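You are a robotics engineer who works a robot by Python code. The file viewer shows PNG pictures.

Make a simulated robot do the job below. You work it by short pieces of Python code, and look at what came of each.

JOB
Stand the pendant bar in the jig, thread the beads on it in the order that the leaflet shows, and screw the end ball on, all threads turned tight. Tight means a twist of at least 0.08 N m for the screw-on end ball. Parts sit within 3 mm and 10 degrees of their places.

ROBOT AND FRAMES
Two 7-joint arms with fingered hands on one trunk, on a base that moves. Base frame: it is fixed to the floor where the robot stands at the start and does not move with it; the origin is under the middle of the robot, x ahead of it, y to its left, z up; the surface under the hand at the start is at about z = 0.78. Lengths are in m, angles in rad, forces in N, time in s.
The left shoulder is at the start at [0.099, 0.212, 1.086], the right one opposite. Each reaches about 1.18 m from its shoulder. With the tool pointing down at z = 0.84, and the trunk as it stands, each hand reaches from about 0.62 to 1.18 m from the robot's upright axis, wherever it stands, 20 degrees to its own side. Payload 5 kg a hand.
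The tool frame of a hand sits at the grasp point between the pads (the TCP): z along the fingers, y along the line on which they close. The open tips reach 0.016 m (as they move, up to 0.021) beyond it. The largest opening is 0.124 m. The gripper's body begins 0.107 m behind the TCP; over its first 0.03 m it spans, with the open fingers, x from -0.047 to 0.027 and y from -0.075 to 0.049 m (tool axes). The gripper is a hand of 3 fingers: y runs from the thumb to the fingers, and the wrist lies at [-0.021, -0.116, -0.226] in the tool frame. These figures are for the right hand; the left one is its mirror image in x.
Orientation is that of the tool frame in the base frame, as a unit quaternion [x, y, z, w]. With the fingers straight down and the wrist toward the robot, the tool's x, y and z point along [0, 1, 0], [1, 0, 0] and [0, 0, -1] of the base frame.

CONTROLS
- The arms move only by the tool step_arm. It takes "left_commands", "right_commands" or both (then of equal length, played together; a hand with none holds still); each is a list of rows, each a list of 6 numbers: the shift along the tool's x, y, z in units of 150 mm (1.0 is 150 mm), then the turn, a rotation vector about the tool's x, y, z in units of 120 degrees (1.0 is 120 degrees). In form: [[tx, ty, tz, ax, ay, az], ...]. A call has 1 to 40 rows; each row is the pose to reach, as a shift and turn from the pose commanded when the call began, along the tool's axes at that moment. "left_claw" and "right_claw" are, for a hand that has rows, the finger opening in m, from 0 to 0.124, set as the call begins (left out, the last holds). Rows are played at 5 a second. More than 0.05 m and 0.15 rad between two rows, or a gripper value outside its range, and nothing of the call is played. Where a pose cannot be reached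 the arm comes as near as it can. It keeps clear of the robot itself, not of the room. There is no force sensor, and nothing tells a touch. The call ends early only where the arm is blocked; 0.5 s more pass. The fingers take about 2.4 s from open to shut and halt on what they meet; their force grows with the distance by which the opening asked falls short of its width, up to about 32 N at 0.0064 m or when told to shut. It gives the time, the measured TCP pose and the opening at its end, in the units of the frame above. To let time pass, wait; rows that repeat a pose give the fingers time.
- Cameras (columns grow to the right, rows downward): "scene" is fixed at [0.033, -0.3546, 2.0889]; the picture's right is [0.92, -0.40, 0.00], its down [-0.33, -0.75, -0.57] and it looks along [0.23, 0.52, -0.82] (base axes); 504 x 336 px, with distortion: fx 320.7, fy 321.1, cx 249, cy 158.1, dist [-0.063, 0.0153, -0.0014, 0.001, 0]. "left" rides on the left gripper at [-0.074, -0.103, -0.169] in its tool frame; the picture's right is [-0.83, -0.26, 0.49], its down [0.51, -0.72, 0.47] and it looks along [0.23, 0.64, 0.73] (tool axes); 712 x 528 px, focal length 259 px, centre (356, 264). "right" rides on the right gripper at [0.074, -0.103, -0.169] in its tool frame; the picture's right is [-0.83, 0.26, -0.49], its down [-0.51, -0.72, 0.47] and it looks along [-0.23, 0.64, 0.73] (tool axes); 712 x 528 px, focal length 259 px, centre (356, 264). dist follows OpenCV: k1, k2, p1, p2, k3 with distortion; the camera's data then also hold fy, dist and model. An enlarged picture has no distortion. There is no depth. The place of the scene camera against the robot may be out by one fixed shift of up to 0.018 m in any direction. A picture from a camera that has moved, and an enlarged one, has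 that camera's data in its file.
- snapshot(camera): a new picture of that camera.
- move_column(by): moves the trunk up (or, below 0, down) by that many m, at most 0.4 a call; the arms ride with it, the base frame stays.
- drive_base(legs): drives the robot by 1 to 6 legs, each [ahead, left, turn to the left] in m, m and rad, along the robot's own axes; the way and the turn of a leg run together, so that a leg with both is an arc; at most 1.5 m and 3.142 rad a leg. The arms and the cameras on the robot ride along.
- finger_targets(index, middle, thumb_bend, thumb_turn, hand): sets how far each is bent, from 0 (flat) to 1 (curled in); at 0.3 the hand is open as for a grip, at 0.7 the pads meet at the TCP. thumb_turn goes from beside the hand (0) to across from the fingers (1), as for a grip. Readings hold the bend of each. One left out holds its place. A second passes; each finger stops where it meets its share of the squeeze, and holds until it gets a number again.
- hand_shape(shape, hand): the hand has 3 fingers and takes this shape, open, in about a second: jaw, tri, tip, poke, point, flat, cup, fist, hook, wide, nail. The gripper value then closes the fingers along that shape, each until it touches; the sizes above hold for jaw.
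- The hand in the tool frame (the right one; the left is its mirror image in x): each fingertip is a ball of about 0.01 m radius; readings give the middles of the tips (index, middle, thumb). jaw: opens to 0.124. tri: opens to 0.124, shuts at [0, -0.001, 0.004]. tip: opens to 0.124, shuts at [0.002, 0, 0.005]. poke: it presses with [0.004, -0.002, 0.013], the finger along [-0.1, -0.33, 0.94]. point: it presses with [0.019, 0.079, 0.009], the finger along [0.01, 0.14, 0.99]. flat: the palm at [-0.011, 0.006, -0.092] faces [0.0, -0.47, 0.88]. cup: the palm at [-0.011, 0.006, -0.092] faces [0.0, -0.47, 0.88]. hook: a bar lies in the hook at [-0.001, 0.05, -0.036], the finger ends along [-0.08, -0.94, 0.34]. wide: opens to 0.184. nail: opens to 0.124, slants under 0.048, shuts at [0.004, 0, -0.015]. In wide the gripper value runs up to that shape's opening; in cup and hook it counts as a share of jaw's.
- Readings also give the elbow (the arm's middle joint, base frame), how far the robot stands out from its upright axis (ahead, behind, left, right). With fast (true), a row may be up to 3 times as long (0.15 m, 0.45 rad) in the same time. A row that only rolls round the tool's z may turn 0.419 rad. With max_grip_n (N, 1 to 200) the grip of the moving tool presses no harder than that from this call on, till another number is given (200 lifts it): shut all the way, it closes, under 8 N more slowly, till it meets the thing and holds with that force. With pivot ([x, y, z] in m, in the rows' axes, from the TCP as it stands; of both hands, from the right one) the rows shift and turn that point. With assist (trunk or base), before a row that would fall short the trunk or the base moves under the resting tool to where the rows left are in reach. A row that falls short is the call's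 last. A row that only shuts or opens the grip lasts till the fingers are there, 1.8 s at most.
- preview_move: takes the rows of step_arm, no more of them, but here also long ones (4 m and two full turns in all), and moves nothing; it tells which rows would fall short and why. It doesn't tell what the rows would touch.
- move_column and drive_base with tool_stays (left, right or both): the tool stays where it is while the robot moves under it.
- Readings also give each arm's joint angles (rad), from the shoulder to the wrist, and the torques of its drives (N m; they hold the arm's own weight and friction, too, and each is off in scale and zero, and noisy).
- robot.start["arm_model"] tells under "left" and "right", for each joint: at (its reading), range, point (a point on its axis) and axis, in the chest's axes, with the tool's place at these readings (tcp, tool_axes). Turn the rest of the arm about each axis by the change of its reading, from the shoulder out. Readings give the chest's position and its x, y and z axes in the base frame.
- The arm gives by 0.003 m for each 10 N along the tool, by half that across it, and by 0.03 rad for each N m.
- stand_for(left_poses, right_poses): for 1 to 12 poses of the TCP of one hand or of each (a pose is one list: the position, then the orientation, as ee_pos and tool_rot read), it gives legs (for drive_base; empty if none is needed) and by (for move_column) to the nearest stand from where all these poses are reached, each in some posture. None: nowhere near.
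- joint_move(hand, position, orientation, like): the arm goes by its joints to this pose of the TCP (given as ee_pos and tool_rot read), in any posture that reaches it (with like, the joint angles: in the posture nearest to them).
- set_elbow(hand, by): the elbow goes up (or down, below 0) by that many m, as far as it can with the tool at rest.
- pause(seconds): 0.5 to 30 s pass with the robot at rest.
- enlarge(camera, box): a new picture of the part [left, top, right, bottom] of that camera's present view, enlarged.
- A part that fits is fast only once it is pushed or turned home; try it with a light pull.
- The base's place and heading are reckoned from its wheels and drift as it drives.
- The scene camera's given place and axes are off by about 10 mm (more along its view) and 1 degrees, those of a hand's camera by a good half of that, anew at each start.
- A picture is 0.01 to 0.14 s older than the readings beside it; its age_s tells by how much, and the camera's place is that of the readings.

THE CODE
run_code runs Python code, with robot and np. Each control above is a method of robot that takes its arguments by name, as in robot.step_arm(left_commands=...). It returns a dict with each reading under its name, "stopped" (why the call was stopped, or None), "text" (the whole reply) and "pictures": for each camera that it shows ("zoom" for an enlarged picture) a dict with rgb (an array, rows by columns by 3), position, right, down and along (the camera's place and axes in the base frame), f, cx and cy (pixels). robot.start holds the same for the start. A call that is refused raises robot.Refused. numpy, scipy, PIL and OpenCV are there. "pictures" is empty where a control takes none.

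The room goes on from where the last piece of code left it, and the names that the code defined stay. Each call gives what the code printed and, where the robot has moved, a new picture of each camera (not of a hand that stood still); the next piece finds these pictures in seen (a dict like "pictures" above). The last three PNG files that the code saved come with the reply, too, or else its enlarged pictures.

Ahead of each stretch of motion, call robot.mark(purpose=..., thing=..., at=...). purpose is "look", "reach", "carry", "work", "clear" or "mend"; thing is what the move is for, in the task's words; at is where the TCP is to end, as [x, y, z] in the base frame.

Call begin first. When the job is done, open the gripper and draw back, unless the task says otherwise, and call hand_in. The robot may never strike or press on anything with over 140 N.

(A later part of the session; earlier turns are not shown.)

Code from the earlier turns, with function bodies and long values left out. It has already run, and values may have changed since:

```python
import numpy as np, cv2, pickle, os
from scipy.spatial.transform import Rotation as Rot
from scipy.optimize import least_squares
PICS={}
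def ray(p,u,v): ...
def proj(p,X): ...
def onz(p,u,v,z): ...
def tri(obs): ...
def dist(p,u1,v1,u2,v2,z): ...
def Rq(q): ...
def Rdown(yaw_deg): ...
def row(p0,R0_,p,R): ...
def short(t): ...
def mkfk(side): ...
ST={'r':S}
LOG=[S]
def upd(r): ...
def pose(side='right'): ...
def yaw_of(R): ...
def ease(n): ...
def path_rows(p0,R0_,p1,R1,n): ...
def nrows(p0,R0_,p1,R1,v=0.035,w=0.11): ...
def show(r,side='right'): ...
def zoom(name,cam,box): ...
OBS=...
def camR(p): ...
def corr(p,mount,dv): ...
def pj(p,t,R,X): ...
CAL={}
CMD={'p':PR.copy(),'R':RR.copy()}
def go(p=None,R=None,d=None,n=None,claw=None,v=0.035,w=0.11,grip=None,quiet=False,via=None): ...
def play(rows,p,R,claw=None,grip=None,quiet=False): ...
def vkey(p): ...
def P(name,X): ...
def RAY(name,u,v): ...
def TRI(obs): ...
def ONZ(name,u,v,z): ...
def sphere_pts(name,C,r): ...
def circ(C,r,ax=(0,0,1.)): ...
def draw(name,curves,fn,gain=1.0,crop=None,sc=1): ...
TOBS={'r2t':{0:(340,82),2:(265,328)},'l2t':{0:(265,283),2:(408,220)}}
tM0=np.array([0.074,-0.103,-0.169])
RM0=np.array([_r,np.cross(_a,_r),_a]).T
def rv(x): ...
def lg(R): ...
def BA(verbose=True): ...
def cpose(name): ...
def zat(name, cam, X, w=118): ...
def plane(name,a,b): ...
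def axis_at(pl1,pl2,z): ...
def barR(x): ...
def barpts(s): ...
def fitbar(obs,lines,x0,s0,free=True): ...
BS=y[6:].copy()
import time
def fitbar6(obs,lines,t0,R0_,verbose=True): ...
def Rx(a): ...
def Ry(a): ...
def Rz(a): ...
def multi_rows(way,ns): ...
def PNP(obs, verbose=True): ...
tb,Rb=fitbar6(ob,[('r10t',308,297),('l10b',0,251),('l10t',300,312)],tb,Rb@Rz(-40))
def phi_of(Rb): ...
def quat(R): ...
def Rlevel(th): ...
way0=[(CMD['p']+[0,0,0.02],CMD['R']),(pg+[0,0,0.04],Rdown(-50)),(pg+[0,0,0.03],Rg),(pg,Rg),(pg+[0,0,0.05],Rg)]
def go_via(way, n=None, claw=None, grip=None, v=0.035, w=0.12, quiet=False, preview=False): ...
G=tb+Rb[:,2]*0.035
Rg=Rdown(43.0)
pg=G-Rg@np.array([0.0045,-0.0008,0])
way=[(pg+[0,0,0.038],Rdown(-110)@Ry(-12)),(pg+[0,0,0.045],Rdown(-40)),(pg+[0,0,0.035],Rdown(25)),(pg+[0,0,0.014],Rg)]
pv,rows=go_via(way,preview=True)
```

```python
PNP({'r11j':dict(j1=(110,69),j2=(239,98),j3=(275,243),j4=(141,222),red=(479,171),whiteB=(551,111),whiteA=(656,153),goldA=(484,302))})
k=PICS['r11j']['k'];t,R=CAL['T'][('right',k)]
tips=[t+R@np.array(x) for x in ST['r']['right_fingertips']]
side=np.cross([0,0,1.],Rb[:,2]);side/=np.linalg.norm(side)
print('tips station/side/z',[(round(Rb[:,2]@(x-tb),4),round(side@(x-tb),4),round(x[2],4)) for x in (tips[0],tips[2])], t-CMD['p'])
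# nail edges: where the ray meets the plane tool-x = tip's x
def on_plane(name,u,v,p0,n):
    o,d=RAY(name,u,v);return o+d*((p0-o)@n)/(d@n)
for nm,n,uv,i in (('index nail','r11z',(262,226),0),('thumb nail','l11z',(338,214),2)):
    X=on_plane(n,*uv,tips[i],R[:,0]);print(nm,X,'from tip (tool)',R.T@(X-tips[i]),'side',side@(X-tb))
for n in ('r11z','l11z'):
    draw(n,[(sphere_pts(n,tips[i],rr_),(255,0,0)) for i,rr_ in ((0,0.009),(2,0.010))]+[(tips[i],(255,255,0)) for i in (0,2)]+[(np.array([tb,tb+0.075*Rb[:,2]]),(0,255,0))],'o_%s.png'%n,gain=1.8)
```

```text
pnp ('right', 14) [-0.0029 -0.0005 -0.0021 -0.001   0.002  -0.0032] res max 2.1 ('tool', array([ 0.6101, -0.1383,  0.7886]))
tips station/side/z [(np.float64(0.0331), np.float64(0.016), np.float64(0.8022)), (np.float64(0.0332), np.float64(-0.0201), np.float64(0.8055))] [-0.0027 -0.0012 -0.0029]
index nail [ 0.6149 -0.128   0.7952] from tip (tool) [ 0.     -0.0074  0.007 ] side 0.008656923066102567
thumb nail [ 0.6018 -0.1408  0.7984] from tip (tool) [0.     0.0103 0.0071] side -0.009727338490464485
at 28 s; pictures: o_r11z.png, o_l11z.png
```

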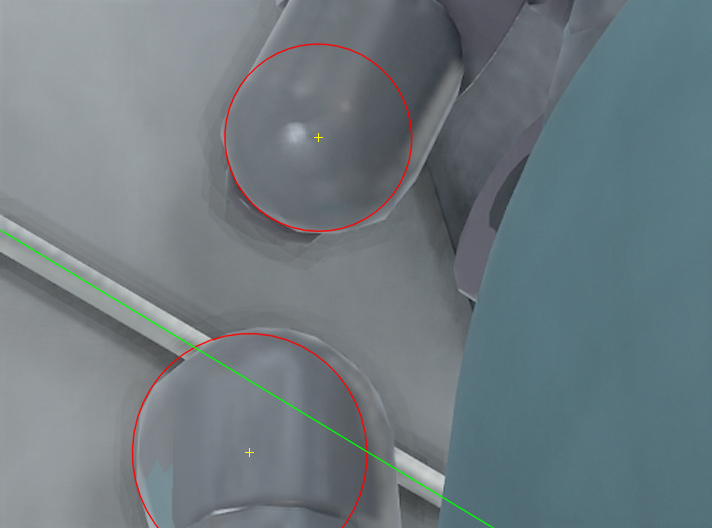

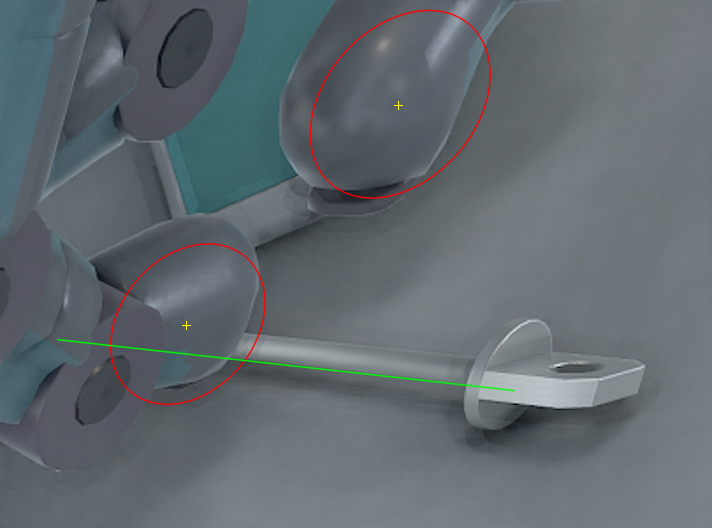

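```python
def gray(p): return cv2.cvtColor(p['rgb'],cv2.COLOR_RGB2GRAY)
LREF={'name':'l7m','box':[400,100,560,200]}
def left_update(verbose=True):
    nm='lt%d'%(len(LOG)-1);p=zoom(nm,'left',LREF['box']);ref=PICS[LREF['name']]
    g0=cv2.equalizeHist(gray(ref));g1=cv2.equalizeHist(gray(p))
    g0=cv2.GaussianBlur(gray(ref),(0,0),1.0).astype(np.float32);g1=cv2.GaussianBlur(gray(p),(0,0),1.0).astype(np.float32)
    pts=LREF.get('pts')
    if pts is None:
        m=np.zeros(g0.shape,np.uint8);m[110:505,22:690]=1
        pts=cv2.goodFeaturesToTrack(g0,60,0.01,22,mask=m)[:,0,:];LREF['pts']=pts
    A=[];B=[]
    for u,v in pts.astype(int):
        h=14;s=14
        if u-h-s<0 or v-h-s<0 or u+h+s>=712 or v+h+s>=528: continue
        c=cv2.matchTemplate(g1[v-h-s:v+h+s+1,u-h-s:u+h+s+1],g0[v-h:v+h+1,u-h:u+h+1],cv2.TM_CCOEFF_NORMED)
        j,i=np.unravel_index(c.argmax(),c.shape)
        if c[j,i]<0.88 or not(0<i<2*s and 0<j<2*s): continue
        di=0.5*(c[j,i-1]-c[j,i+1])/(c[j,i-1]-2*c[j,i]+c[j,i+1]);dj=0.5*(c[j-1,i]-c[j+1,i])/(c[j-1,i]-2*c[j,i]+c[j+1,i])
        A.append((u,v));B.append((u+i-s+di,v+j-s+dj))
    X=np.array([ONZ(LREF['name'],u,v,0.795) for u,v in A]);B=np.array(B)
    t0,R0_=CAL['pose'][vkey(ref)]
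    def res(x): return np.r_[(pj(p,t0+x[:3],rv(x[3:])@R0_,X)-B).ravel()/0.4,x[:3]/0.0005,x[3:]/0.002]
    s=least_squares(res,np.zeros(6),x_scale=0.001,loss='cauchy',f_scale=1.5)
    CAL['pose'][vkey(p)]=(t0+s.x[:3],rv(s.x[3:])@R0_)
    if verbose: print('left',len(A),'pts, shift px',np.median(B-np.array(A),0),s.x,'med res %.2f'%(0.4*np.median(np.abs(s.fun[:-6]))))
left_update()
zoom('r11e','right',[295,262,345,305])
draw('r11e',[],'o1.png',gain=1.4)
```

```text
left 32 pts, shift px [-6.6094 -5.6498] [-0.0003 -0.     -0.0019  0.0014  0.0036 -0.0008] med res 0.15
at 28 s; pictures: o1.png
```

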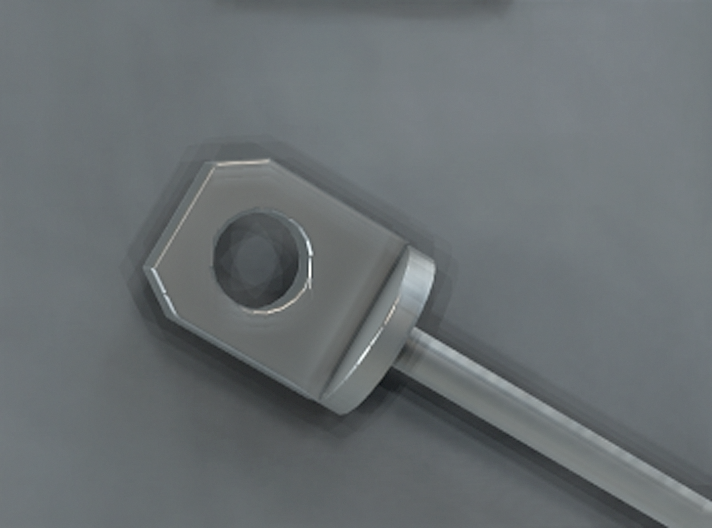

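```python
print([ (r_['left_ee_pos'],r_['chest position'],r_['chest axes'][0]) for r_ in (LOG[10],LOG[13],LOG[14])])
pt=barpts(BS)
for kk in ('B+n','B-n','U+n','U-n'): CAL['X']['e'+kk]=tb+Rb@pt[kk]
PNP({'r11j':dict(j1=(110,69),j2=(239,98),j3=(275,243),j4=(141,222),red=(479,171),whiteB=(551,111),whiteA=(656,153),goldA=(484,302)),'r11e':{'eB+n':(214,164),'eB-n':(152,268),'eU+n':(270,161),'eU-n':(175,315)}})
OBS.pop('r11e')
ob=[('r11e','B+n',214,164),('r11e','B-n',152,268),('r11e','U+n',270,161),('r11e','U-n',175,315),('l11z','T+n',485,371),('l11z','T+f',479,399),('l11z','B+n',599,379),('l11z','B+f',593,406),('l11z','B-n',646,365),('l11z','B-f',639,392)]
tb2,Rb2=fitbar6(ob,[('r11z',0,234),('r11z',443,491),('l11z',245,346)],tb,Rb);print(tb2-tb,np.degrees(lg(Rb2@Rb.T)))
t,R=CAL['T'][('right',k)]
tips=[t+R@np.array(x) for x in ST['r']['right_fingertips']]
print('tips station/side/z',[(round(Rb2[:,2]@(x-tb2),4),round(side@(x-tb2),4),round(x[2],4)) for x in (tips[0],tips[2])], t-CMD['p'])
for nm,n,uv,i in (('index nail','r11z',(262,226),0),('thumb nail','l11z',(352,214),2)):
    X=on_plane(n,*uv,tips[i],R[:,0]);print(nm,X,'from tip (tool)',R.T@(X-tips[i]),'side',side@(X-tb2))
for n in ('r11z','l11z'):
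    draw(n,[(sphere_pts(n,tips[i],rr_),(255,0,0)) for i,rr_ in ((0,0.009),(2,0.010))]+[(tips[i],(255,255,0)) for i in (0,2)]+[(np.array([tb2,tb2+0.075*Rb2[:,2]]),(0,255,0))],'o_%s.png'%n,gain=1.8)
```

```text
[([0.7439, 0.2301, 0.8913], [0.0827, -0.0011, 1.0996], [0.8086, 0.0, -0.5883]), ([0.7439, 0.2301, 0.8896], [0.0825, -0.0001, 1.0987], [0.8075, 0.0001, -0.5899]), ([0.7442, 0.2299, 0.8892], [0.0836, 0.0, 1.0987], [0.8078, 0.0001, -0.5895])]
pnp ('right', 14) [-0.0025  0.0008 -0.0033 -0.001   0.0005 -0.0063] res max 2.4 ('tool', array([ 0.6108, -0.1374,  0.7876]))
res [-0.4 -1.8 -1.4  0.9 -0.5 -1.7 -0.3  2.8 -0.7  0.3 -1.2 -0.5 -0.1 -0.2 -1.1 -0.  -0.1 -0.7 -0.6 -0.5  0.4 -0.4 -0. ]
[-0.0002 -0.0001  0.0004] [-0.726   0.3533  0.7355]
tips station/side/z [(np.float64(0.0334), np.float64(0.0174), np.float64(0.8013)), (np.float64(0.0329), np.float64(-0.0187), np.float64(0.8046))] [-0.002  -0.0002 -0.0039]
index nail [ 0.6157 -0.1271  0.7943] from tip (tool) [-0.     -0.0074  0.007 ] side 0.010009332802525897
thumb nail [ 0.5985 -0.1435  0.7934] from tip (tool) [0.     0.0049 0.0112] side -0.013815052895317913
at 28 s; pictures: o_r11z.png, o_l11z.png
```

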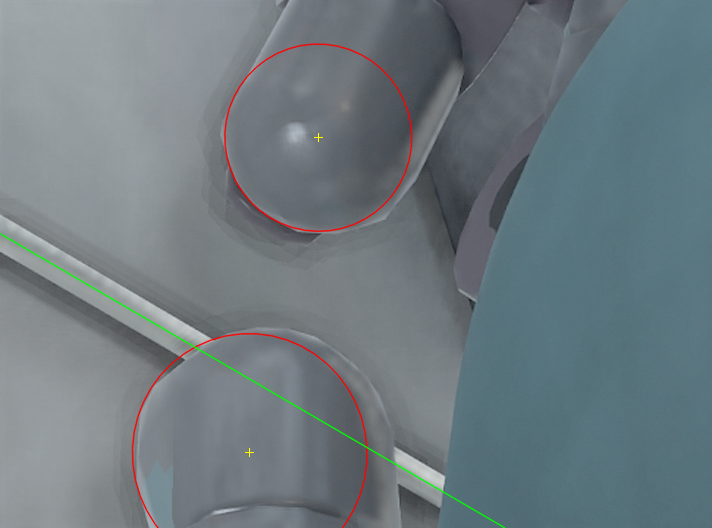

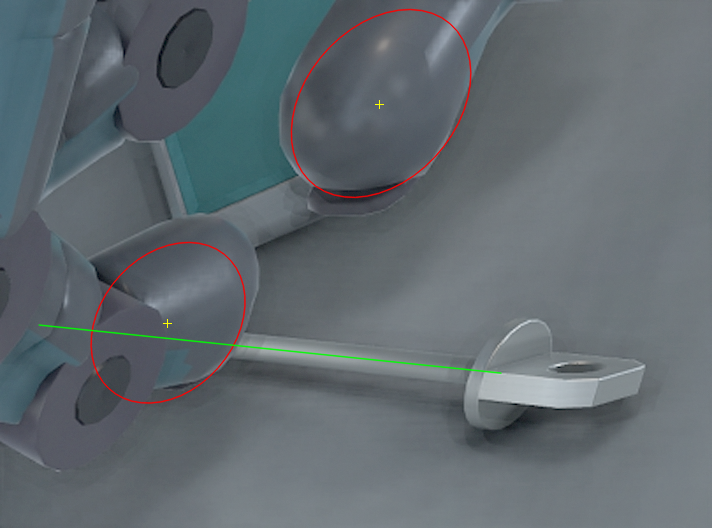

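```python
for kk in ('B+n','B-n','U+n','U-n'): CAL['X'].pop('e'+kk,None)
OBS['r11e']={'eB+n':(214,164),'eB-n':(152,268)}
OBS['l11z']={'eB+n':(599,379),'eB-n':(646,365)}
OBS['l10b']={'eB+n':(341,281),'eB-n':(411,260)}
# left views: carry the landmarks of l7m over by the tracked pose
def left_obs(nm):
    return {l:tuple(P(nm,CAL['X'][l])-P('l7m',CAL['X'][l])+np.array(uv)) for l,uv in OBS['l7m'].items()}
OBS['lt14']=left_obs('lt14');OBS.pop('l10b')
def BA(verbose=True,freef=False):
    allp=set(OBS)|set(TOBS)
    names=sorted({n for o in OBS.values() for n in o})
    names=[n for n in names if len({(PICS[k]['cam'],PICS[k]['k'] if PICS[k]['cam']=='right' else min(PICS[k]['k'],1)) for k,o in OBS.items() if n in o})>=2]
    base={}
    for k in sorted(allp): base.setdefault(vkey(PICS[k]),PICS[k])
    views=sorted(base);nv=len(views);vi={v:i for i,v in enumerate(views)}
    X0=np.array([CAL['X'][n] if n in CAL['X'] else TRI([(k,*o[n]) for k,o in OBS.items() if n in o])[0] for n in names])
    t0=[];R0s=[];rd=[]
    for v in views:
        p=base[v];R=camR(p)
        if v[0]=='right': R=R@RM0.T;t0.append(p['position']-R@tM0)
        else: t0.append(p['position'])
        R0s.append(R);rd.append(p['rd']['right_ee_pos'])
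    t0=np.array(t0);R0s=np.array(R0s);rd=np.array(rd);isR=np.array([v[0]=='right' for v in views])
    lv=[vi[v] for v in views if v[0]=='left' and v[1]>0]
    O=[(vi[vkey(PICS[k])],names.index(n),uv[0],uv[1],PICS[k]['f'],PICS[k]['cx'],PICS[k]['cy']) for k,o in OBS.items() for n,uv in o.items() if n in names];O=np.array(O)
    lab=[(k,n) for k,o in OBS.items() for n in o if n in names]
    TO=np.array([(vi[vkey(PICS[k])],vi[('right',PICS[k]['k'])],q[0],q[1],PICS[k]['f'],PICS[k]['cx'],PICS[k]['cy'],*PICS[k]['rd']['right_fingertips'][i]) for k,o in TOBS.items() for i,q in o.items()])
    lab+=[(k,'tip%d'%i) for k,o in TOBS.items() for i in o]
    def unpack(x):
        dv=x[14:14+6*nv].reshape(-1,6);X=x[14+6*nv:].reshape(-1,3)
        tM=tM0+x[:3];RM=RM0@rv(x[3:6]);t=t0+dv[:,:3];R=Rot.from_rotvec(dv[:,3:]).as_matrix()@R0s
        ct=np.where(isR[:,None],t+R@tM,t+R@x[6:9]);cR=np.where(isR[:,None,None],R@RM,R@rv(x[9:12]))
        return dv,X,t,R,ct,cR,tM,RM
    def prj(x,ct,cR,A,X):
        i=A[:,0].astype(int);d=np.einsum('ni,nij->nj',X-ct[i],cR[i]);f=A[:,4]*(1+np.where(isR[i],x[12],x[13]))
        return (A[:,5:7]+f[:,None]*d[:,:2]/d[:,2:]-A[:,2:4])*(1555/np.maximum(A[:,4],1555))[:,None]
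    def res(x,detail=False):
        dv,X,t,R,ct,cR,tM,RM=unpack(x)
        e1=prj(x,ct,cR,O,X[O[:,1].astype(int)]);j=TO[:,1].astype(int)
        e2=prj(x,ct,cR,TO,t[j]+np.einsum('nij,nj->ni',R[j],TO[:,7:10]))
        if detail: return np.r_[e1,e2]
        return np.concatenate([e1.ravel(),e2.ravel()/4,x[:12]/np.array(([.006]*3+[.008]*3)*2),x[12:14]/(0.05 if freef else 1e-5),(dv/np.array([.001]*3+[.002]*3)).ravel(),((t-rd)[isR]/0.001).ravel(),
            (np.diff(ct[lv],axis=0)/np.array([0.0004,0.0004,0.001])).ravel(),(np.diff(Rot.from_matrix(cR[lv]@cR[lv[0]].T).as_rotvec(),axis=0)/0.002).ravel()])
    s=least_squares(res,np.concatenate([np.zeros(14+6*nv),X0.ravel()]),x_scale=0.001,loss='soft_l1',f_scale=2.0,max_nfev=60)
    dv,X,t,R,ct,cR,tM,RM=unpack(s.x)
    if not freef:
        CAL['X'].update(dict(zip(names,X)));CAL['M']=(tM,RM)
        for v,i in vi.items(): CAL['pose'][v]=(ct[i],cR[i]);CAL['T'][v]=(t[i],R[i])
    if verbose:
        print('cost',s.cost,'mount',s.x[:14])
        for v,i in vi.items():
            if v[0]=='right': print(v,'-camgiven',dv[i],'-reading',t[i]-rd[i])
        e=res(s.x,True);print('rms',np.sqrt(np.mean(e[:len(O)]**2)),[(l,np.round(x,1)) for l,x in zip(lab,e) if np.abs(x).max()>2.5])
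        print({n:np.round(X[names.index(n)],4) for n in ('j1','j3','tealB','purple','tipL')})
t0_=time.time();BA(freef=True);BA();print(time.time()-t0_)
```

```text
cost 134.76628880286214 mount [ 0.0011 -0.0104 -0.0083  0.0005 -0.0008 -0.0001  0.0028 -0.0017 -0.0041 -0.      0.005   0.0036  0.0043  0.008 ]
('right', 0) -camgiven [ 0.0002  0.0011  0.0007  0.0011 -0.0006  0.0009] -reading [-0.0001 -0.0008 -0.001 ]
('right', 2) -camgiven [ 0.0005  0.0007  0.0003  0.001  -0.0014 -0.0008] -reading [ 0.0011  0.0004 -0.0001]
('right', 3) -camgiven [ 0.0008  0.0004  0.001  -0.0012  0.0005  0.0015] -reading [ 0.0002  0.0004 -0.0004]
('right', 4) -camgiven [ 0.      0.0002  0.0007 -0.001   0.0008 -0.0003] -reading [ 0.0008  0.0002 -0.0002]
('right', 6) -camgiven [-0.     -0.     -0.0001  0.0002  0.0001  0.0001] -reading [-0.0003 -0.0002 -0.001 ]
('right', 7) -camgiven [ 0.0001 -0.0003  0.0008  0.0004  0.0002 -0.0011] -reading [-0.0001  0.0003 -0.0007]
('right', 8) -camgiven [ 0.0006 -0.0005  0.0005  0.0002 -0.0022  0.0014] -reading [ 0.0007  0.0006 -0.0003]
('right', 10) -camgiven [-0.     -0.0011  0.002   0.0019  0.0006 -0.0001] -reading [0.0001 0.0003 0.0002]
('right', 13) -camgiven [-0.0002  0.0001  0.0003 -0.0003 -0.0011  0.0008] -reading [-0.0003  0.0005  0.0003]
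('right', 14) -camgiven [-0.0024 -0.001  -0.0019 -0.0008  0.0006 -0.0041] -reading [-0.0017 -0.     -0.0014]
rms 0.6742048388085551 [(('r0j', 'j4'), array([1.7, 2.9])), (('r1j', 'j3'), array([-1.1, -4.6])), (('r2t', 'tip2'), array([5.8, 1.8])), (('l2t', 'tip0'), array([ 4.2, -1. ])), (('l2t', 'tip2'), array([4.5, 0. ])), (('l3t', 'tip0'), array([3.4, 1.3])), (('l3t', 'tip2'), array([ 2.4, -5.5]))]
{'j1': array([ 0.6062, -0.0139,  0.8123]), 'j3': array([ 0.621 , -0.0504,  0.8122]), 'tealB': array([ 0.7177, -0.0732,  0.7962]), 'purple': array([ 0.7965, -0.0713,  0.7961]), 'tipL': array([ 0.6374, -0.1636,  0.7827])}
cost 136.81583380810994 mount [ 0.0008 -0.0096 -0.0078 -0.0006 -0.0014  0.0006  0.0026 -0.0023 -0.002  -0.002   0.0053  0.0041  0.      0.    ]
('right', 0) -camgiven [ 0.0002  0.0009  0.0007  0.0006 -0.0004  0.0005] -reading [-0.0001 -0.001  -0.001 ]
('right', 2) -camgiven [ 0.0005  0.0006  0.0003  0.0006 -0.0013 -0.0011] -reading [ 0.0011  0.0003 -0.0001]
('right', 3) -camgiven [ 0.0008  0.0004  0.0011 -0.0013  0.0005  0.0015] -reading [ 0.0002  0.0005 -0.0003]
('right', 4) -camgiven [-0.      0.0003  0.0007 -0.0011  0.001  -0.0002] -reading [ 0.0007  0.0002 -0.0002]
('right', 6) -camgiven [-0.0001 -0.     -0.0001  0.0001  0.0001  0.0001] -reading [-0.0004 -0.0002 -0.001 ]
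('right', 7) -camgiven [ 0.0001 -0.0003  0.0009  0.0004  0.0002 -0.001 ] -reading [-0.0001  0.0003 -0.0006]
('right', 8) -camgiven [ 0.0008 -0.0005  0.0003  0.0002 -0.0022  0.0011] -reading [ 0.0008  0.0006 -0.0004]
('right', 10) -camgiven [ 0.     -0.001   0.0021  0.0014  0.0004  0.0002] -reading [0.0001 0.0004 0.0003]
('right', 13) -camgiven [-0.0002  0.0001  0.0004 -0.0004 -0.0014  0.0011] -reading [-0.0003  0.0006  0.0003]
('right', 14) -camgiven [-0.0025 -0.0009 -0.0021 -0.0005  0.0007 -0.0039] -reading [-0.0019  0.0001 -0.0016]
rms 0.6794338703733052 [(('r0j', 'j4'), array([1.6, 2.7])), (('r1j', 'j3'), array([-1.2, -4.7])), (('r2t', 'tip2'), array([5.7, 1.9])), (('l2t', 'tip0'), array([ 4.1, -1. ])), (('l2t', 'tip2'), array([ 4.2, -0.2])), (('l3t', 'tip0'), array([3.3, 1.5])), (('l3t', 'tip2'), array([ 2.3, -5.4]))]
{'j1': array([ 0.6061, -0.0138,  0.8122]), 'j3': array([ 0.6209, -0.0503,  0.8121]), 'tealB': array([ 0.7175, -0.0732,  0.7962]), 'purple': array([ 0.7963, -0.0713,  0.7961]), 'tipL': array([ 0.6371, -0.1636,  0.7826])}
9.852098226547241
at 28 s; pictures: none, as the robot has not moved
```

```python
r=go(d=CMD['R'][:,1]*0.0012+np.array([0,0,-0.0165]),n=3)
zat('r12t','right',G+[0,0,0.003],w=90)
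zat('l12t','left',G+[0,0,0.005],w=80)
print(r['right_joint torques'],LOG[-2]['right_joint torques'])
```

```text
t 29.2 stopped None right pos [0.6135, -0.1368, 0.7753] yaw 42.72 z-axis [ 0.0034  0.0029 -1.    ] gap 0.0147
  tips [[0.005, 0.0163, -0.0151], [-0.0123, -0.0036, -0.0566], [0.0038, -0.0181, -0.017]] bend [0.73, 0.93, 0.5, 1.0] q [2.498, 1.033, -2.145, 2.274, -2.103, 0.688, -2.409]
  cmd [ 0.6136 -0.1364  0.775 ] meas-cmd [-0.0001 -0.0004  0.0003]
[28.63, -4.08, 13.42, 0.95, -0.49, -1.34, -0.04] [25.89, -3.99, 13.1, 0.07, -0.55, -1.23, -0.09]
at 29 s; pictures: scene, right, 139_zoom.png, 140_zoom.png
```

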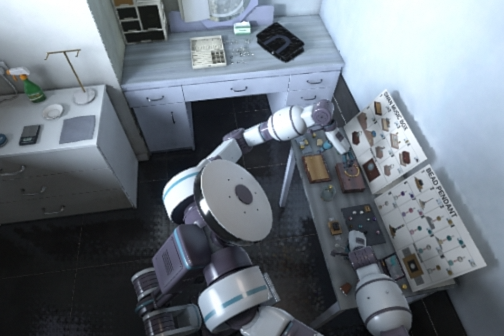

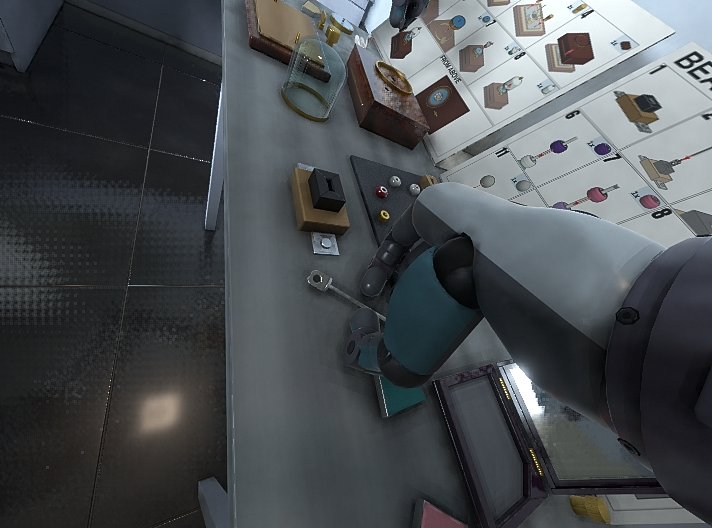

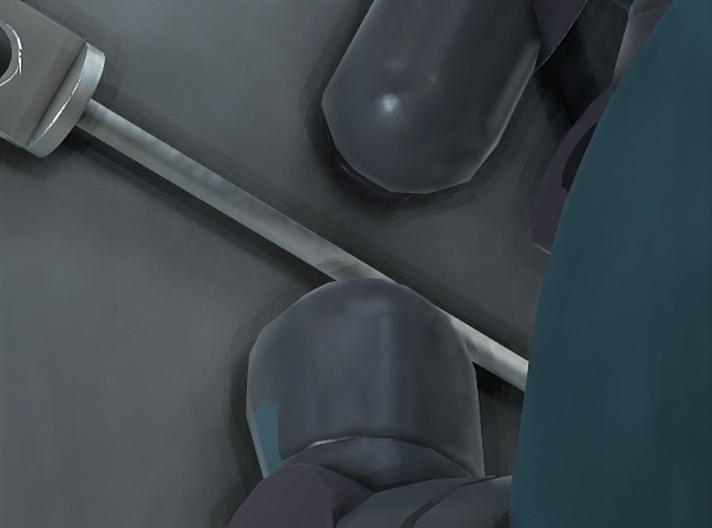

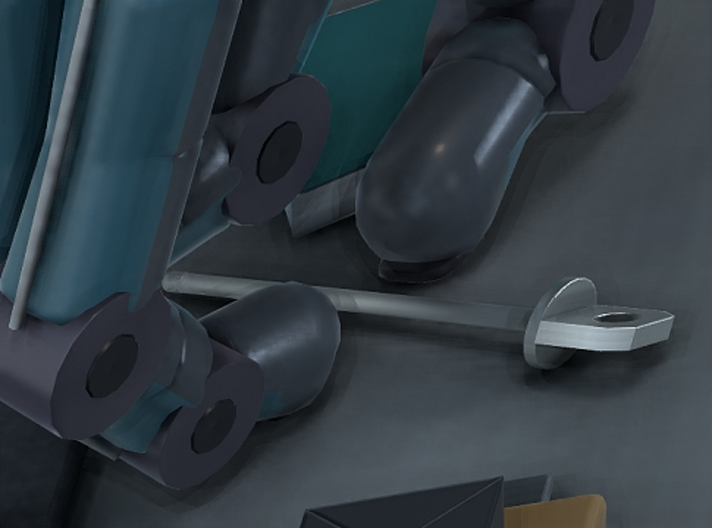

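```python
r=go(d=[0,0,-0.0028],n=1)
r=go(n=1,claw=0.0,grip=5)
zat('r13t','right',G+[0,0,0.003],w=90)
zat('l13t','left',G+[0,0,0.005],w=80)
```

```text
t 29.6 stopped None right pos [0.6139, -0.1364, 0.7749] yaw 42.72 z-axis [ 0.0053  0.0021 -1.    ] gap 0.0142
  tips [[0.005, 0.0163, -0.0151], [-0.0123, -0.0036, -0.0566], [0.0038, -0.0181, -0.017]] bend [0.73, 0.93, 0.5, 1.0] q [2.496, 1.033, -2.143, 2.272, -2.107, 0.686, -2.409]
  cmd [ 0.6136 -0.1364  0.7722] meas-cmd [ 0.0003 -0.      0.0027]
t 30.3 stopped None right pos [0.6147, -0.1357, 0.774] yaw 42.71 z-axis [ 0.0042  0.0047 -1.    ] gap 0.0036
  tips [[0.0059, 0.0103, -0.0153], [-0.0123, -0.0036, -0.0566], [0.0028, -0.0123, -0.0161]] bend [0.75, 0.93, 0.53, 1.0] q [2.496, 1.033, -2.143, 2.272, -2.107, 0.686, -2.407]
  cmd [ 0.6136 -0.1364  0.7722] meas-cmd [0.0011 0.0007 0.0018]
at 31 s; pictures: scene, right, 144_zoom.png, 145_zoom.png
```

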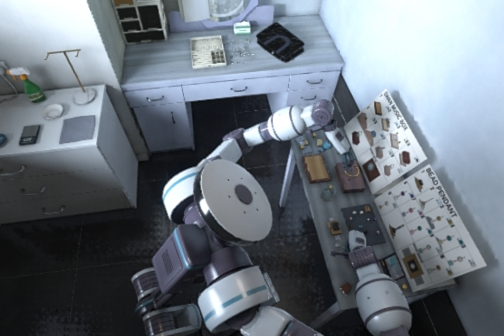

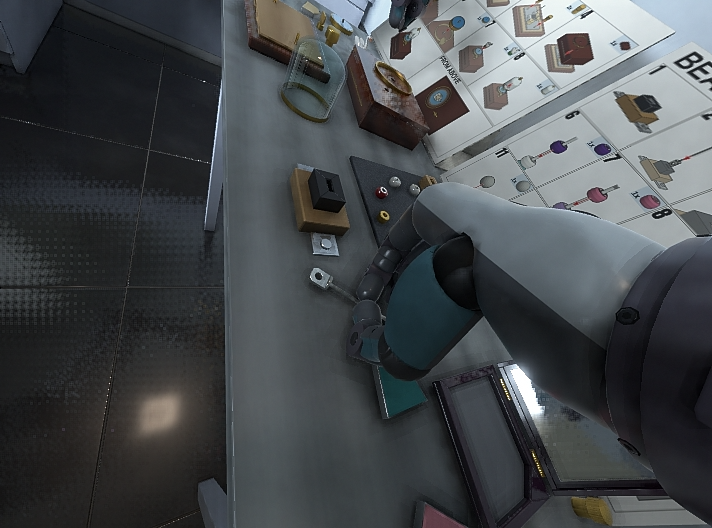

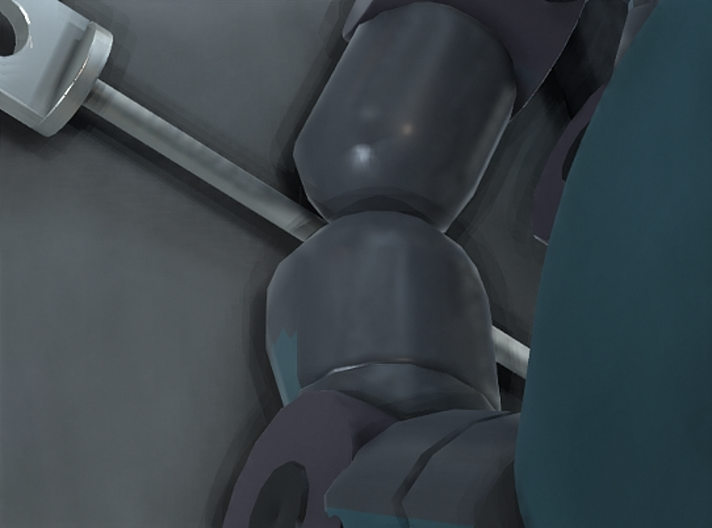

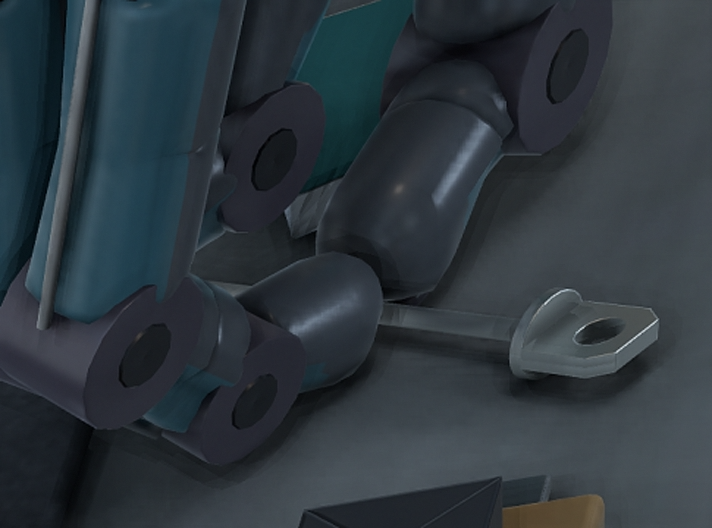

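```python
r=go(d=[0,0,0.014],n=2)
zat('r14t','right',G+[0,0,0.010],w=118)
zat('l14t','left',G+[0,0,0.010],w=100)
```

```text
t 31.4 stopped None right pos [0.6138, -0.1369, 0.7853] yaw 42.72 z-axis [ 0.0026  0.001  -1.    ] gap 0.0
  tips [[0.0075, 0.0073, -0.0153], [-0.0135, -0.0035, -0.0664], [0.0034, -0.0092, -0.0166]] bend [0.76, 0.98, 0.55, 1.0] q [2.517, 1.04, -2.136, 2.278, -2.066, 0.698, -2.431]
  cmd [ 0.6136 -0.1364  0.7862] meas-cmd [ 0.0002 -0.0005 -0.0009]
at 31 s; pictures: scene, right, 148_zoom.png, 149_zoom.png
```

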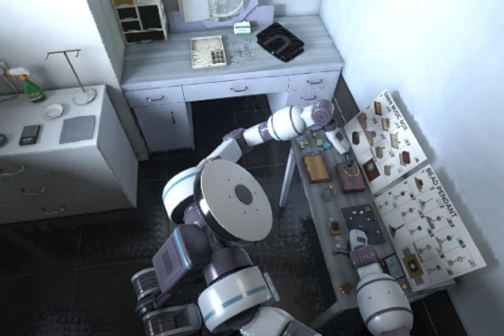

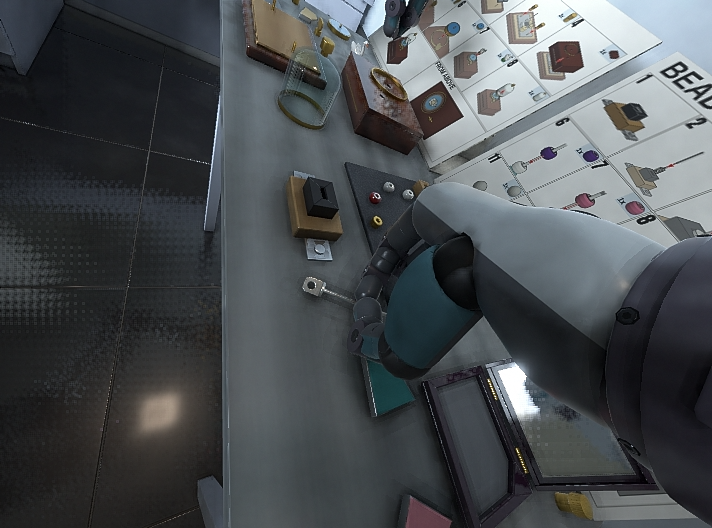

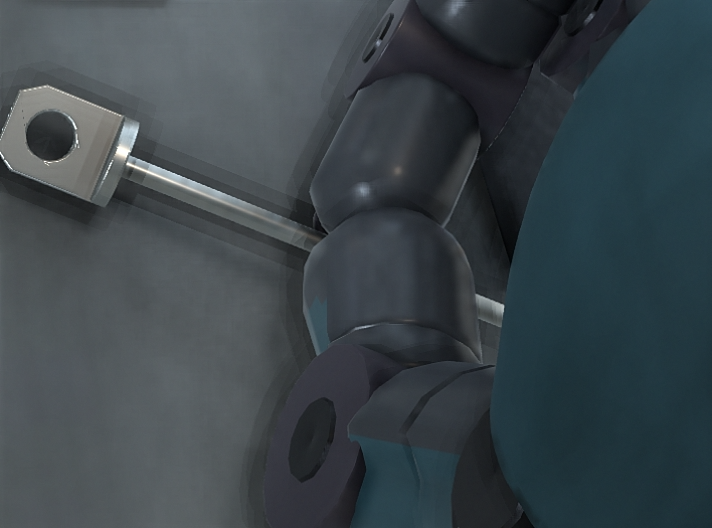

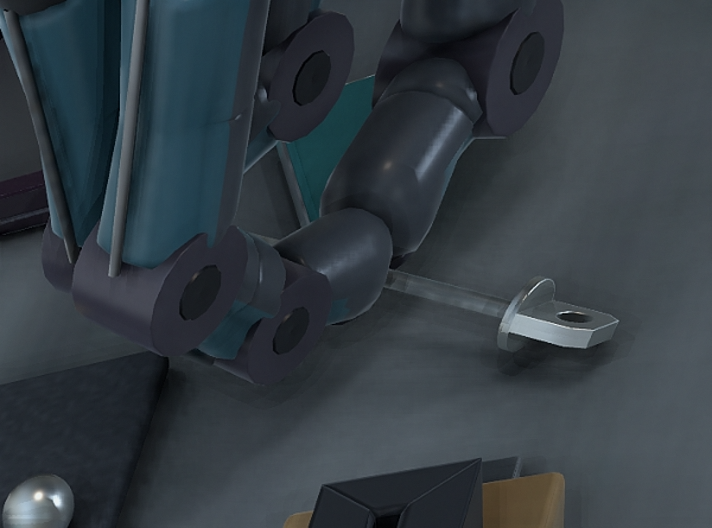

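```python
left_update()
zoom('r14j','right',[280,165,410,262]);zoom('r14e','right',[293,262,343,305]);zoom('l14z','left',[490,70,560,120])
draw('r14j',[],'o1.png',gain=1.3);draw('r14e',[],'o2.png',gain=1.2);draw('l14z',[],'o3.png',gain=2.0)
```

```text
left 32 pts, shift px [-0.5741  0.1674] [-0.0003  0.0003  0.0001 -0.0003 -0.      0.0003] med res 0.07
at 31 s; pictures: o1.png, o2.png, o3.png
```

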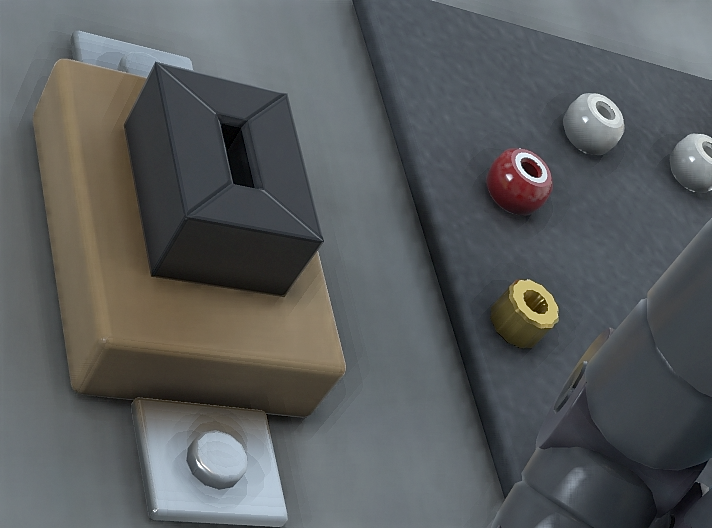

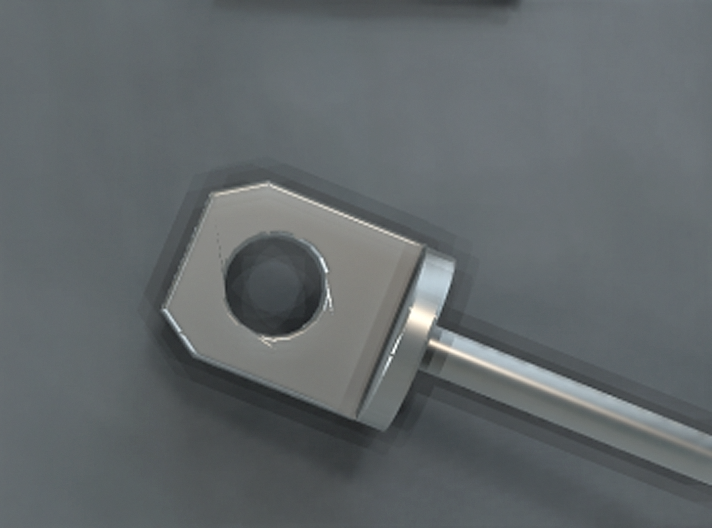

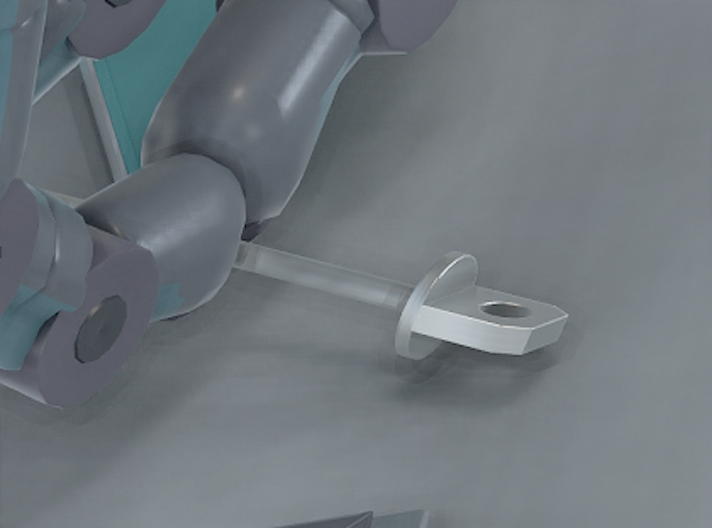

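```python
PNP({'r14j':dict(j1=(156,62),j2=(287,93),j3=(324,241),j4=(186,218),red=(531,167),whiteB=(604,108),goldA=(535,301))})
ob=[('r14e','B+n',213,196),('r14e','B-n',166,309),('r14e','U+n',269,183),('r14e','U-n',197,356),('l14z','T+n',419,305),('l14z','T+f',411,331),('l14z','B+n',531,329),('l14z','B+f',523,355),('l14z','B-n',569,315),('l14z','B-f',560,340)]
tb2,Rb2=fitbar6(ob,[('r14e',712,459),('r14t',503,315),('l14z',240,255)],tb,Rb);print(tb2,Rb2[:,2],'roll',phi_of(Rb2))
k=PICS['r14j']['k'];t,R=CAL['T'][('right',k)]
tp=np.array(ST['r']['right_fingertips']);c=(tp[0]+tp[2])/2
a=R.T@Rb2[:,2];o=R.T@(tb2-t);s=(c-o)@a;print('rod dir in tool',a,'station',s,'rod at pinch (tool)',o+s*a,'tips',tp[0],tp[2])
print('flange lowest',tb2[2]-0.006*np.sqrt(1-Rb2[2,2]**2)-0.002*Rb2[2,2],'eye corners z',[round((tb2+Rb2@barpts(BS)[q])[2],4) for q in ('B+f','B-f','U+f','U-f')])
```

```text
pnp ('right', 18) [-0.0011  0.001   0.0011  0.     -0.0012 -0.0018] res max 1.5 ('tool', array([ 0.6139, -0.1371,  0.7866]))
res [-0.2 -1.9 -1.6  1.3  0.4 -1.  -0.4  1.5  0.4  0.6 -0.8  0.1  0.4 -0.  -1.4 -0.3 -0.2 -0.9 -1.5 -0.6 -0.4  0.1 -0. ]
[ 0.5859 -0.1108  0.7902] [ 0.7194 -0.6794  0.1443] roll 63.69366408948575
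rod dir in tool [-0.9875  0.0678 -0.1421] station 0.03437760313862533 rod at pinch (tool) [ 0.0044 -0.0004 -0.0086] tips [ 0.0075  0.0073 -0.0153] [ 0.0034 -0.0092 -0.0166]
flange lowest 0.7840075031183444 eye corners z [np.float64(0.7884), np.float64(0.7848), np.float64(0.7897), np.float64(0.7844)]
at 31 s; pictures: none, as the robot has not moved
```

```python
HB={'o':R.T@(tb2-t),'R':R.T@Rb2,'off':t-CMD['p'],'dR':R@CMD['R'].T}
def tool_for_bar(Fpos,Rbar):
    Rt=Rbar@HB['R'].T;tt=np.asarray(Fpos)-Rt@HB['o']
    return tt-HB['off'],HB['dR'].T@Rt
for Rgoal in (Rz(-15.1),Rz(164.9)): print(np.degrees(lg(Rgoal@Rb2.T)))
Rgoal=min((Rz(-15.1),Rz(164.9)),key=lambda Q:np.linalg.norm(lg(Q@Rb2.T)))
E0=tb2-Rb2[:,2]*0.016;print('eye end',E0)
def swing(f,E):
    Q=rv(lg(Rgoal@Rb2.T)*f)@Rb2
    return tool_for_bar(np.asarray(E)+Q[:,2]*0.016,Q)
def tryway(way):
    pv,rows=go_via(way,preview=True,w=0.11);print(len(rows),short(pv['text']))
for f in (0.5,0.7,0.85,1.0):
    print(f,end=' ');tryway([swing(g,E0+[0,0,0.001]) for g in np.linspace(0,f,5)[1:]])
p_,R_=swing(1,[0.613,-0.032,0.818]);print('final',p_,R_[:,2],'wrist',p_+R_@[-0.021,-0.116,-0.226])
for f in (0.4,0.6):
    print(f,end=' ');tryway([swing(g,E0+[0,0,0.001]) for g in np.linspace(0,f,4)[1:]]+[swing(f+0.1,[0.60,-0.09,0.82]),swing(1,[0.613,-0.032,0.822])])
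```

```text
[-55.0763 -60.3522   1.6106]
[ -86.2604   78.7197 -135.0282]
eye end [ 0.5744 -0.0999  0.7879]
0.5 8 right hand would fall short: row 8 (row 8: joint 4 at its end (1 is at the shoulder); short by 0.005 m and 0.07 rad; the last pose is in reach with the trunk moved by 0.05 m; with assist the robot looks for a place from which the rows are in reach)
0.7 11 right hand would fall short: row 8, 9, 10, 11 (row 8: joint 4 at its end (1 is at the shoulder); short by 0.007 m and 0.105 rad; the last pose is in reach with the trunk moved by 0.05 m; with assist the robot looks for a place from which the rows are in reach)
0.85 13 right hand would fall short: row 8, 9, 10, 11, 12, 13 (row 8: joint 4 at its end (1 is at the shoulder); short by 0.008 m and 0.122 rad; the last pose is in reach with the trunk moved by 0.05 m; with assist the robot looks for a place from which the rows are in reach)
1.0 14 right hand would fall short: row 7, 8, 9, 10, 11, 12, 13, 14 (row 7: joint 4 at its end (1 is at the shoulder); short by 0.005 m and 0.087 rad; the last pose is in reach with the trunk moved by 0.05 m; with assist the robot looks for a place from which the rows are in reach)
final [ 0.6196 -0.0372  0.8711] [ 0.7468 -0.6491 -0.1444] wrist [0.3755 0.0198 0.917 ]
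0.4 14 every row is in reach
0.6 14 right hand would fall short: row 7, 8, 9, 10, 11 (row 7: joint 4 at its end (1 is at the shoulder); short by 0.005 m and 0.087 rad; another posture of the arm reaches the last pose; with assist the robot looks for a place from which the rows are in reach)
at 31 s; pictures: scene
```

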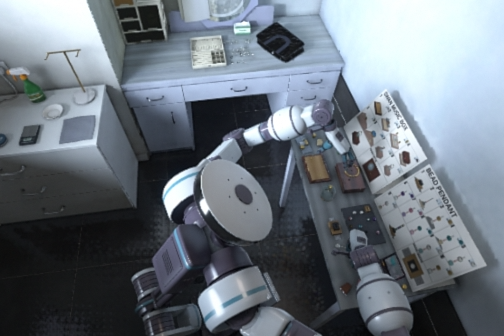

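```python
E1=np.array([0.632,-0.108,0.788])
def skim(fs,E1): return [swing(g,E0+(E1-E0)*min(1,g/0.6)+[0,0,0.001]) for g in fs]
for fe in (0.7,0.85,1.0):
    print(fe,end=' ');tryway(skim(np.linspace(0,fe,6)[1:],E1))
    print('  on to the jig',end=' ');tryway(skim(np.linspace(0,fe,6)[1:],E1)+[swing(fe,[0.630,-0.10,0.820]),swing(1,[0.613,-0.032,0.822]),swing(1,[0.613,-0.032,0.797])])
```

```text
0.7 11 every row is in reach
  on to the jig 16 every row is in reach
0.85 13 every row is in reach
  on to the jig 17 every row is in reach
1.0 14 right hand would fall short: row 12, 13, 14 (row 12: joint 3, 5 at its end (1 is at the shoulder); short by 0.001 m and 0.052 rad; another posture of the arm reaches the last pose; with assist the robot looks for a place from which the rows are in reach)
  on to the jig 18 right hand would fall short: row 12, 13, 14 (row 12: joint 3, 5 at its end (1 is at the shoulder); short by 0.002 m and 0.07 rad; another posture of the arm reaches the last pose; with assist the robot looks for a place from which the rows are in reach)
at 31 s; pictures: scene
```

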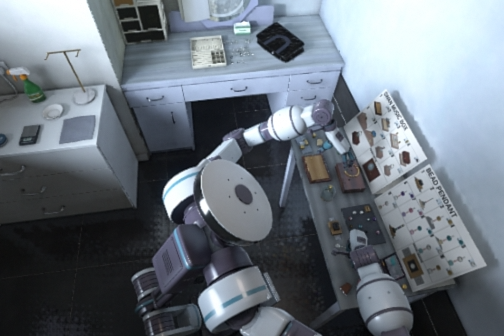

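```python
robot.mark(purpose='mend',thing='pendant bar',at=[0.62,-0.037,0.85])
r=go_via(skim(np.linspace(0,0.85,6)[1:],E1),w=0.11)
left_update()
zat('r15t','right',E1+[0.004,-0.004,0.035],w=170)
zat('l15t','left',E1+[0.004,-0.004,0.04],w=130)
zat('l15z','left',E1+[0.002,-0.002,0.012],w=50)
```

```text
t 34.8 stopped None right pos [0.6458, -0.1199, 0.8404] yaw 46.60 z-axis [ 0.6958 -0.6269 -0.3505] gap 0.0
  tips [[0.0062, 0.0065, -0.0149], [-0.0129, -0.0027, -0.0697], [0.0034, -0.0092, -0.0166]] bend [0.76, 1.0, 0.55, 1.0] q [2.707, 0.248, -2.562, 2.452, -2.859, 1.726, -1.833]
  cmd [ 0.6468 -0.1208  0.839 ] meas-cmd [-0.001   0.0009  0.0014]
left 29 pts, shift px [-0.5831 -0.7671] [-0.0003  0.0004  0.0001  0.0003 -0.      0.0002] med res 0.10
at 35 s; pictures: scene, right, 171_zoom.png, 172_zoom.png, 173_zoom.png
```

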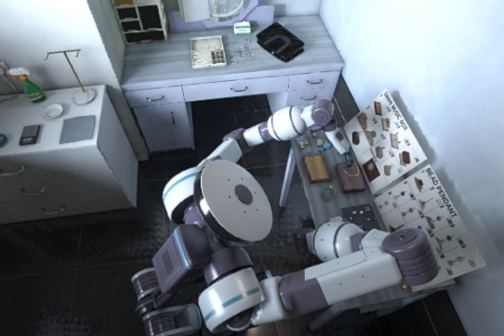

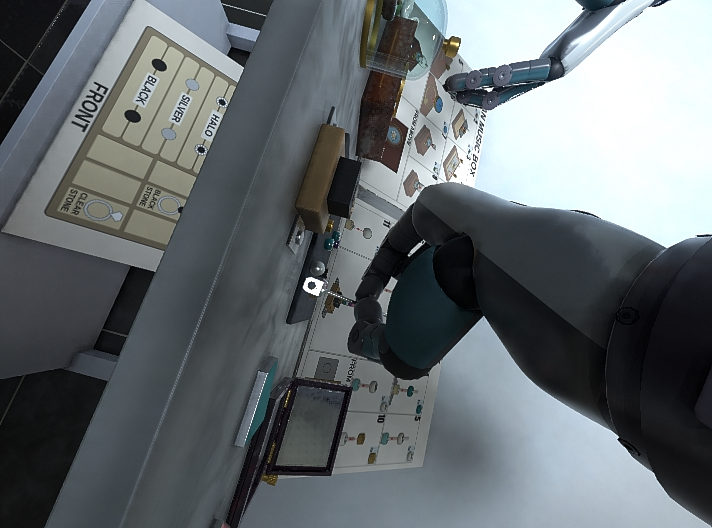

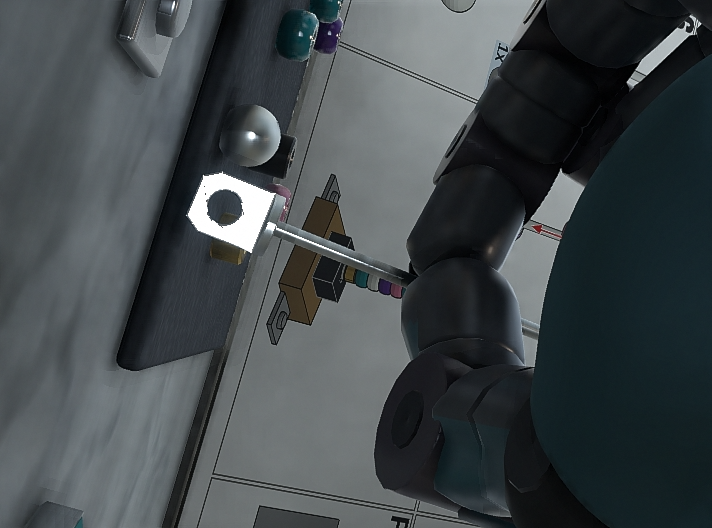

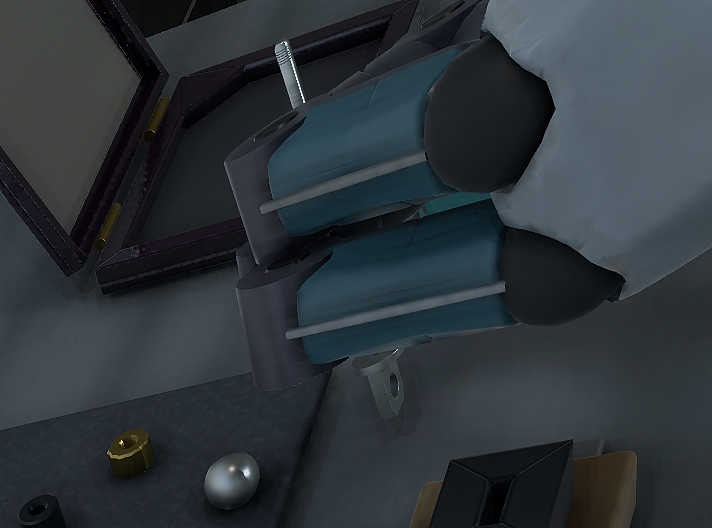

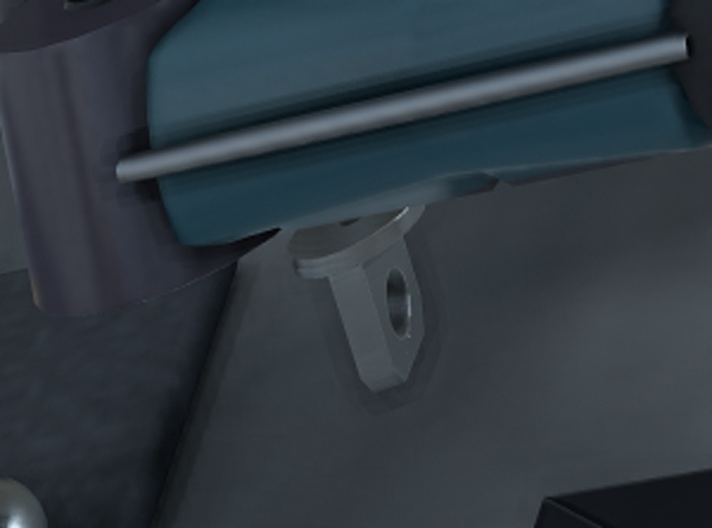

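```python
zoom('r15e','right',[293,262,343,305]);zoom('r15j','right',[270,110,430,280])
print(r['text'])
draw('r15e',[],'o1.png',gain=0.8);draw('r15j',[],'o2.png',gain=1.6);draw('l15z',[],'o3.png',gain=2.0,crop=(260,180,480,420),sc=2.5)
```

```text
clock: 34.8
left_ee_pos: [0.7439, 0.23, 0.8896]
left_tool_rot: [0.966, 0.258, 0.002, 0.0]
left_finger_gap: 0.1236
left_shape: jaw
left_bend: [0.3, 0.3, 0.3, 0.97]
left_fingertips: [[-0.01, 0.0712, 0.0036], [0.016, 0.072, 0.0046], [0.0004, -0.0722, 0.0023]]
left_joint angles: [1.443, 0.719, -0.391, 1.827, 1.34, -1.634, -0.354]
left_joint torques: [32.19, 12.25, 13.69, 8.16, 0.16, 1.36, 0.45]
left_elbow: [0.3884, 0.5154, 0.8571]
right_ee_pos: [0.6458, -0.1199, 0.8404]
right_tool_rot: [0.321, 0.757, -0.186, 0.539]
right_finger_gap: 0.0
right_shape: nail
right_bend: [0.76, 1.0, 0.55, 1.0]
right_fingertips: [[0.0062, 0.0065, -0.0149], [-0.0129, -0.0027, -0.0697], [0.0034, -0.0092, -0.0166]]
right_joint angles: [2.707, 0.248, -2.562, 2.452, -2.859, 1.726, -1.833]
right_joint torques: [33.0, 0.53, 7.46, -0.04, -1.15, 1.24, -0.05]
right_elbow: [0.5234, -0.3103, 1.2876]
right joints allow a turn about the tool's z of: [0.0, -1.047]
trunk travel left (down, up): [-0.275, 0.288]
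robot x, y, heading: [-0.002, -0.0006, 0.001]
stands out: [0.816, 0.297, 0.611, 0.399]
chest position: [0.0825, -0.0003, 1.0989]
chest axes: [[0.8078, 0.0002, -0.5894], [0.0, 1.0, 0.0003], [0.5894, -0.0002, 0.8078]]
at 35 s; pictures: o1.png, o2.png, o3.png
```

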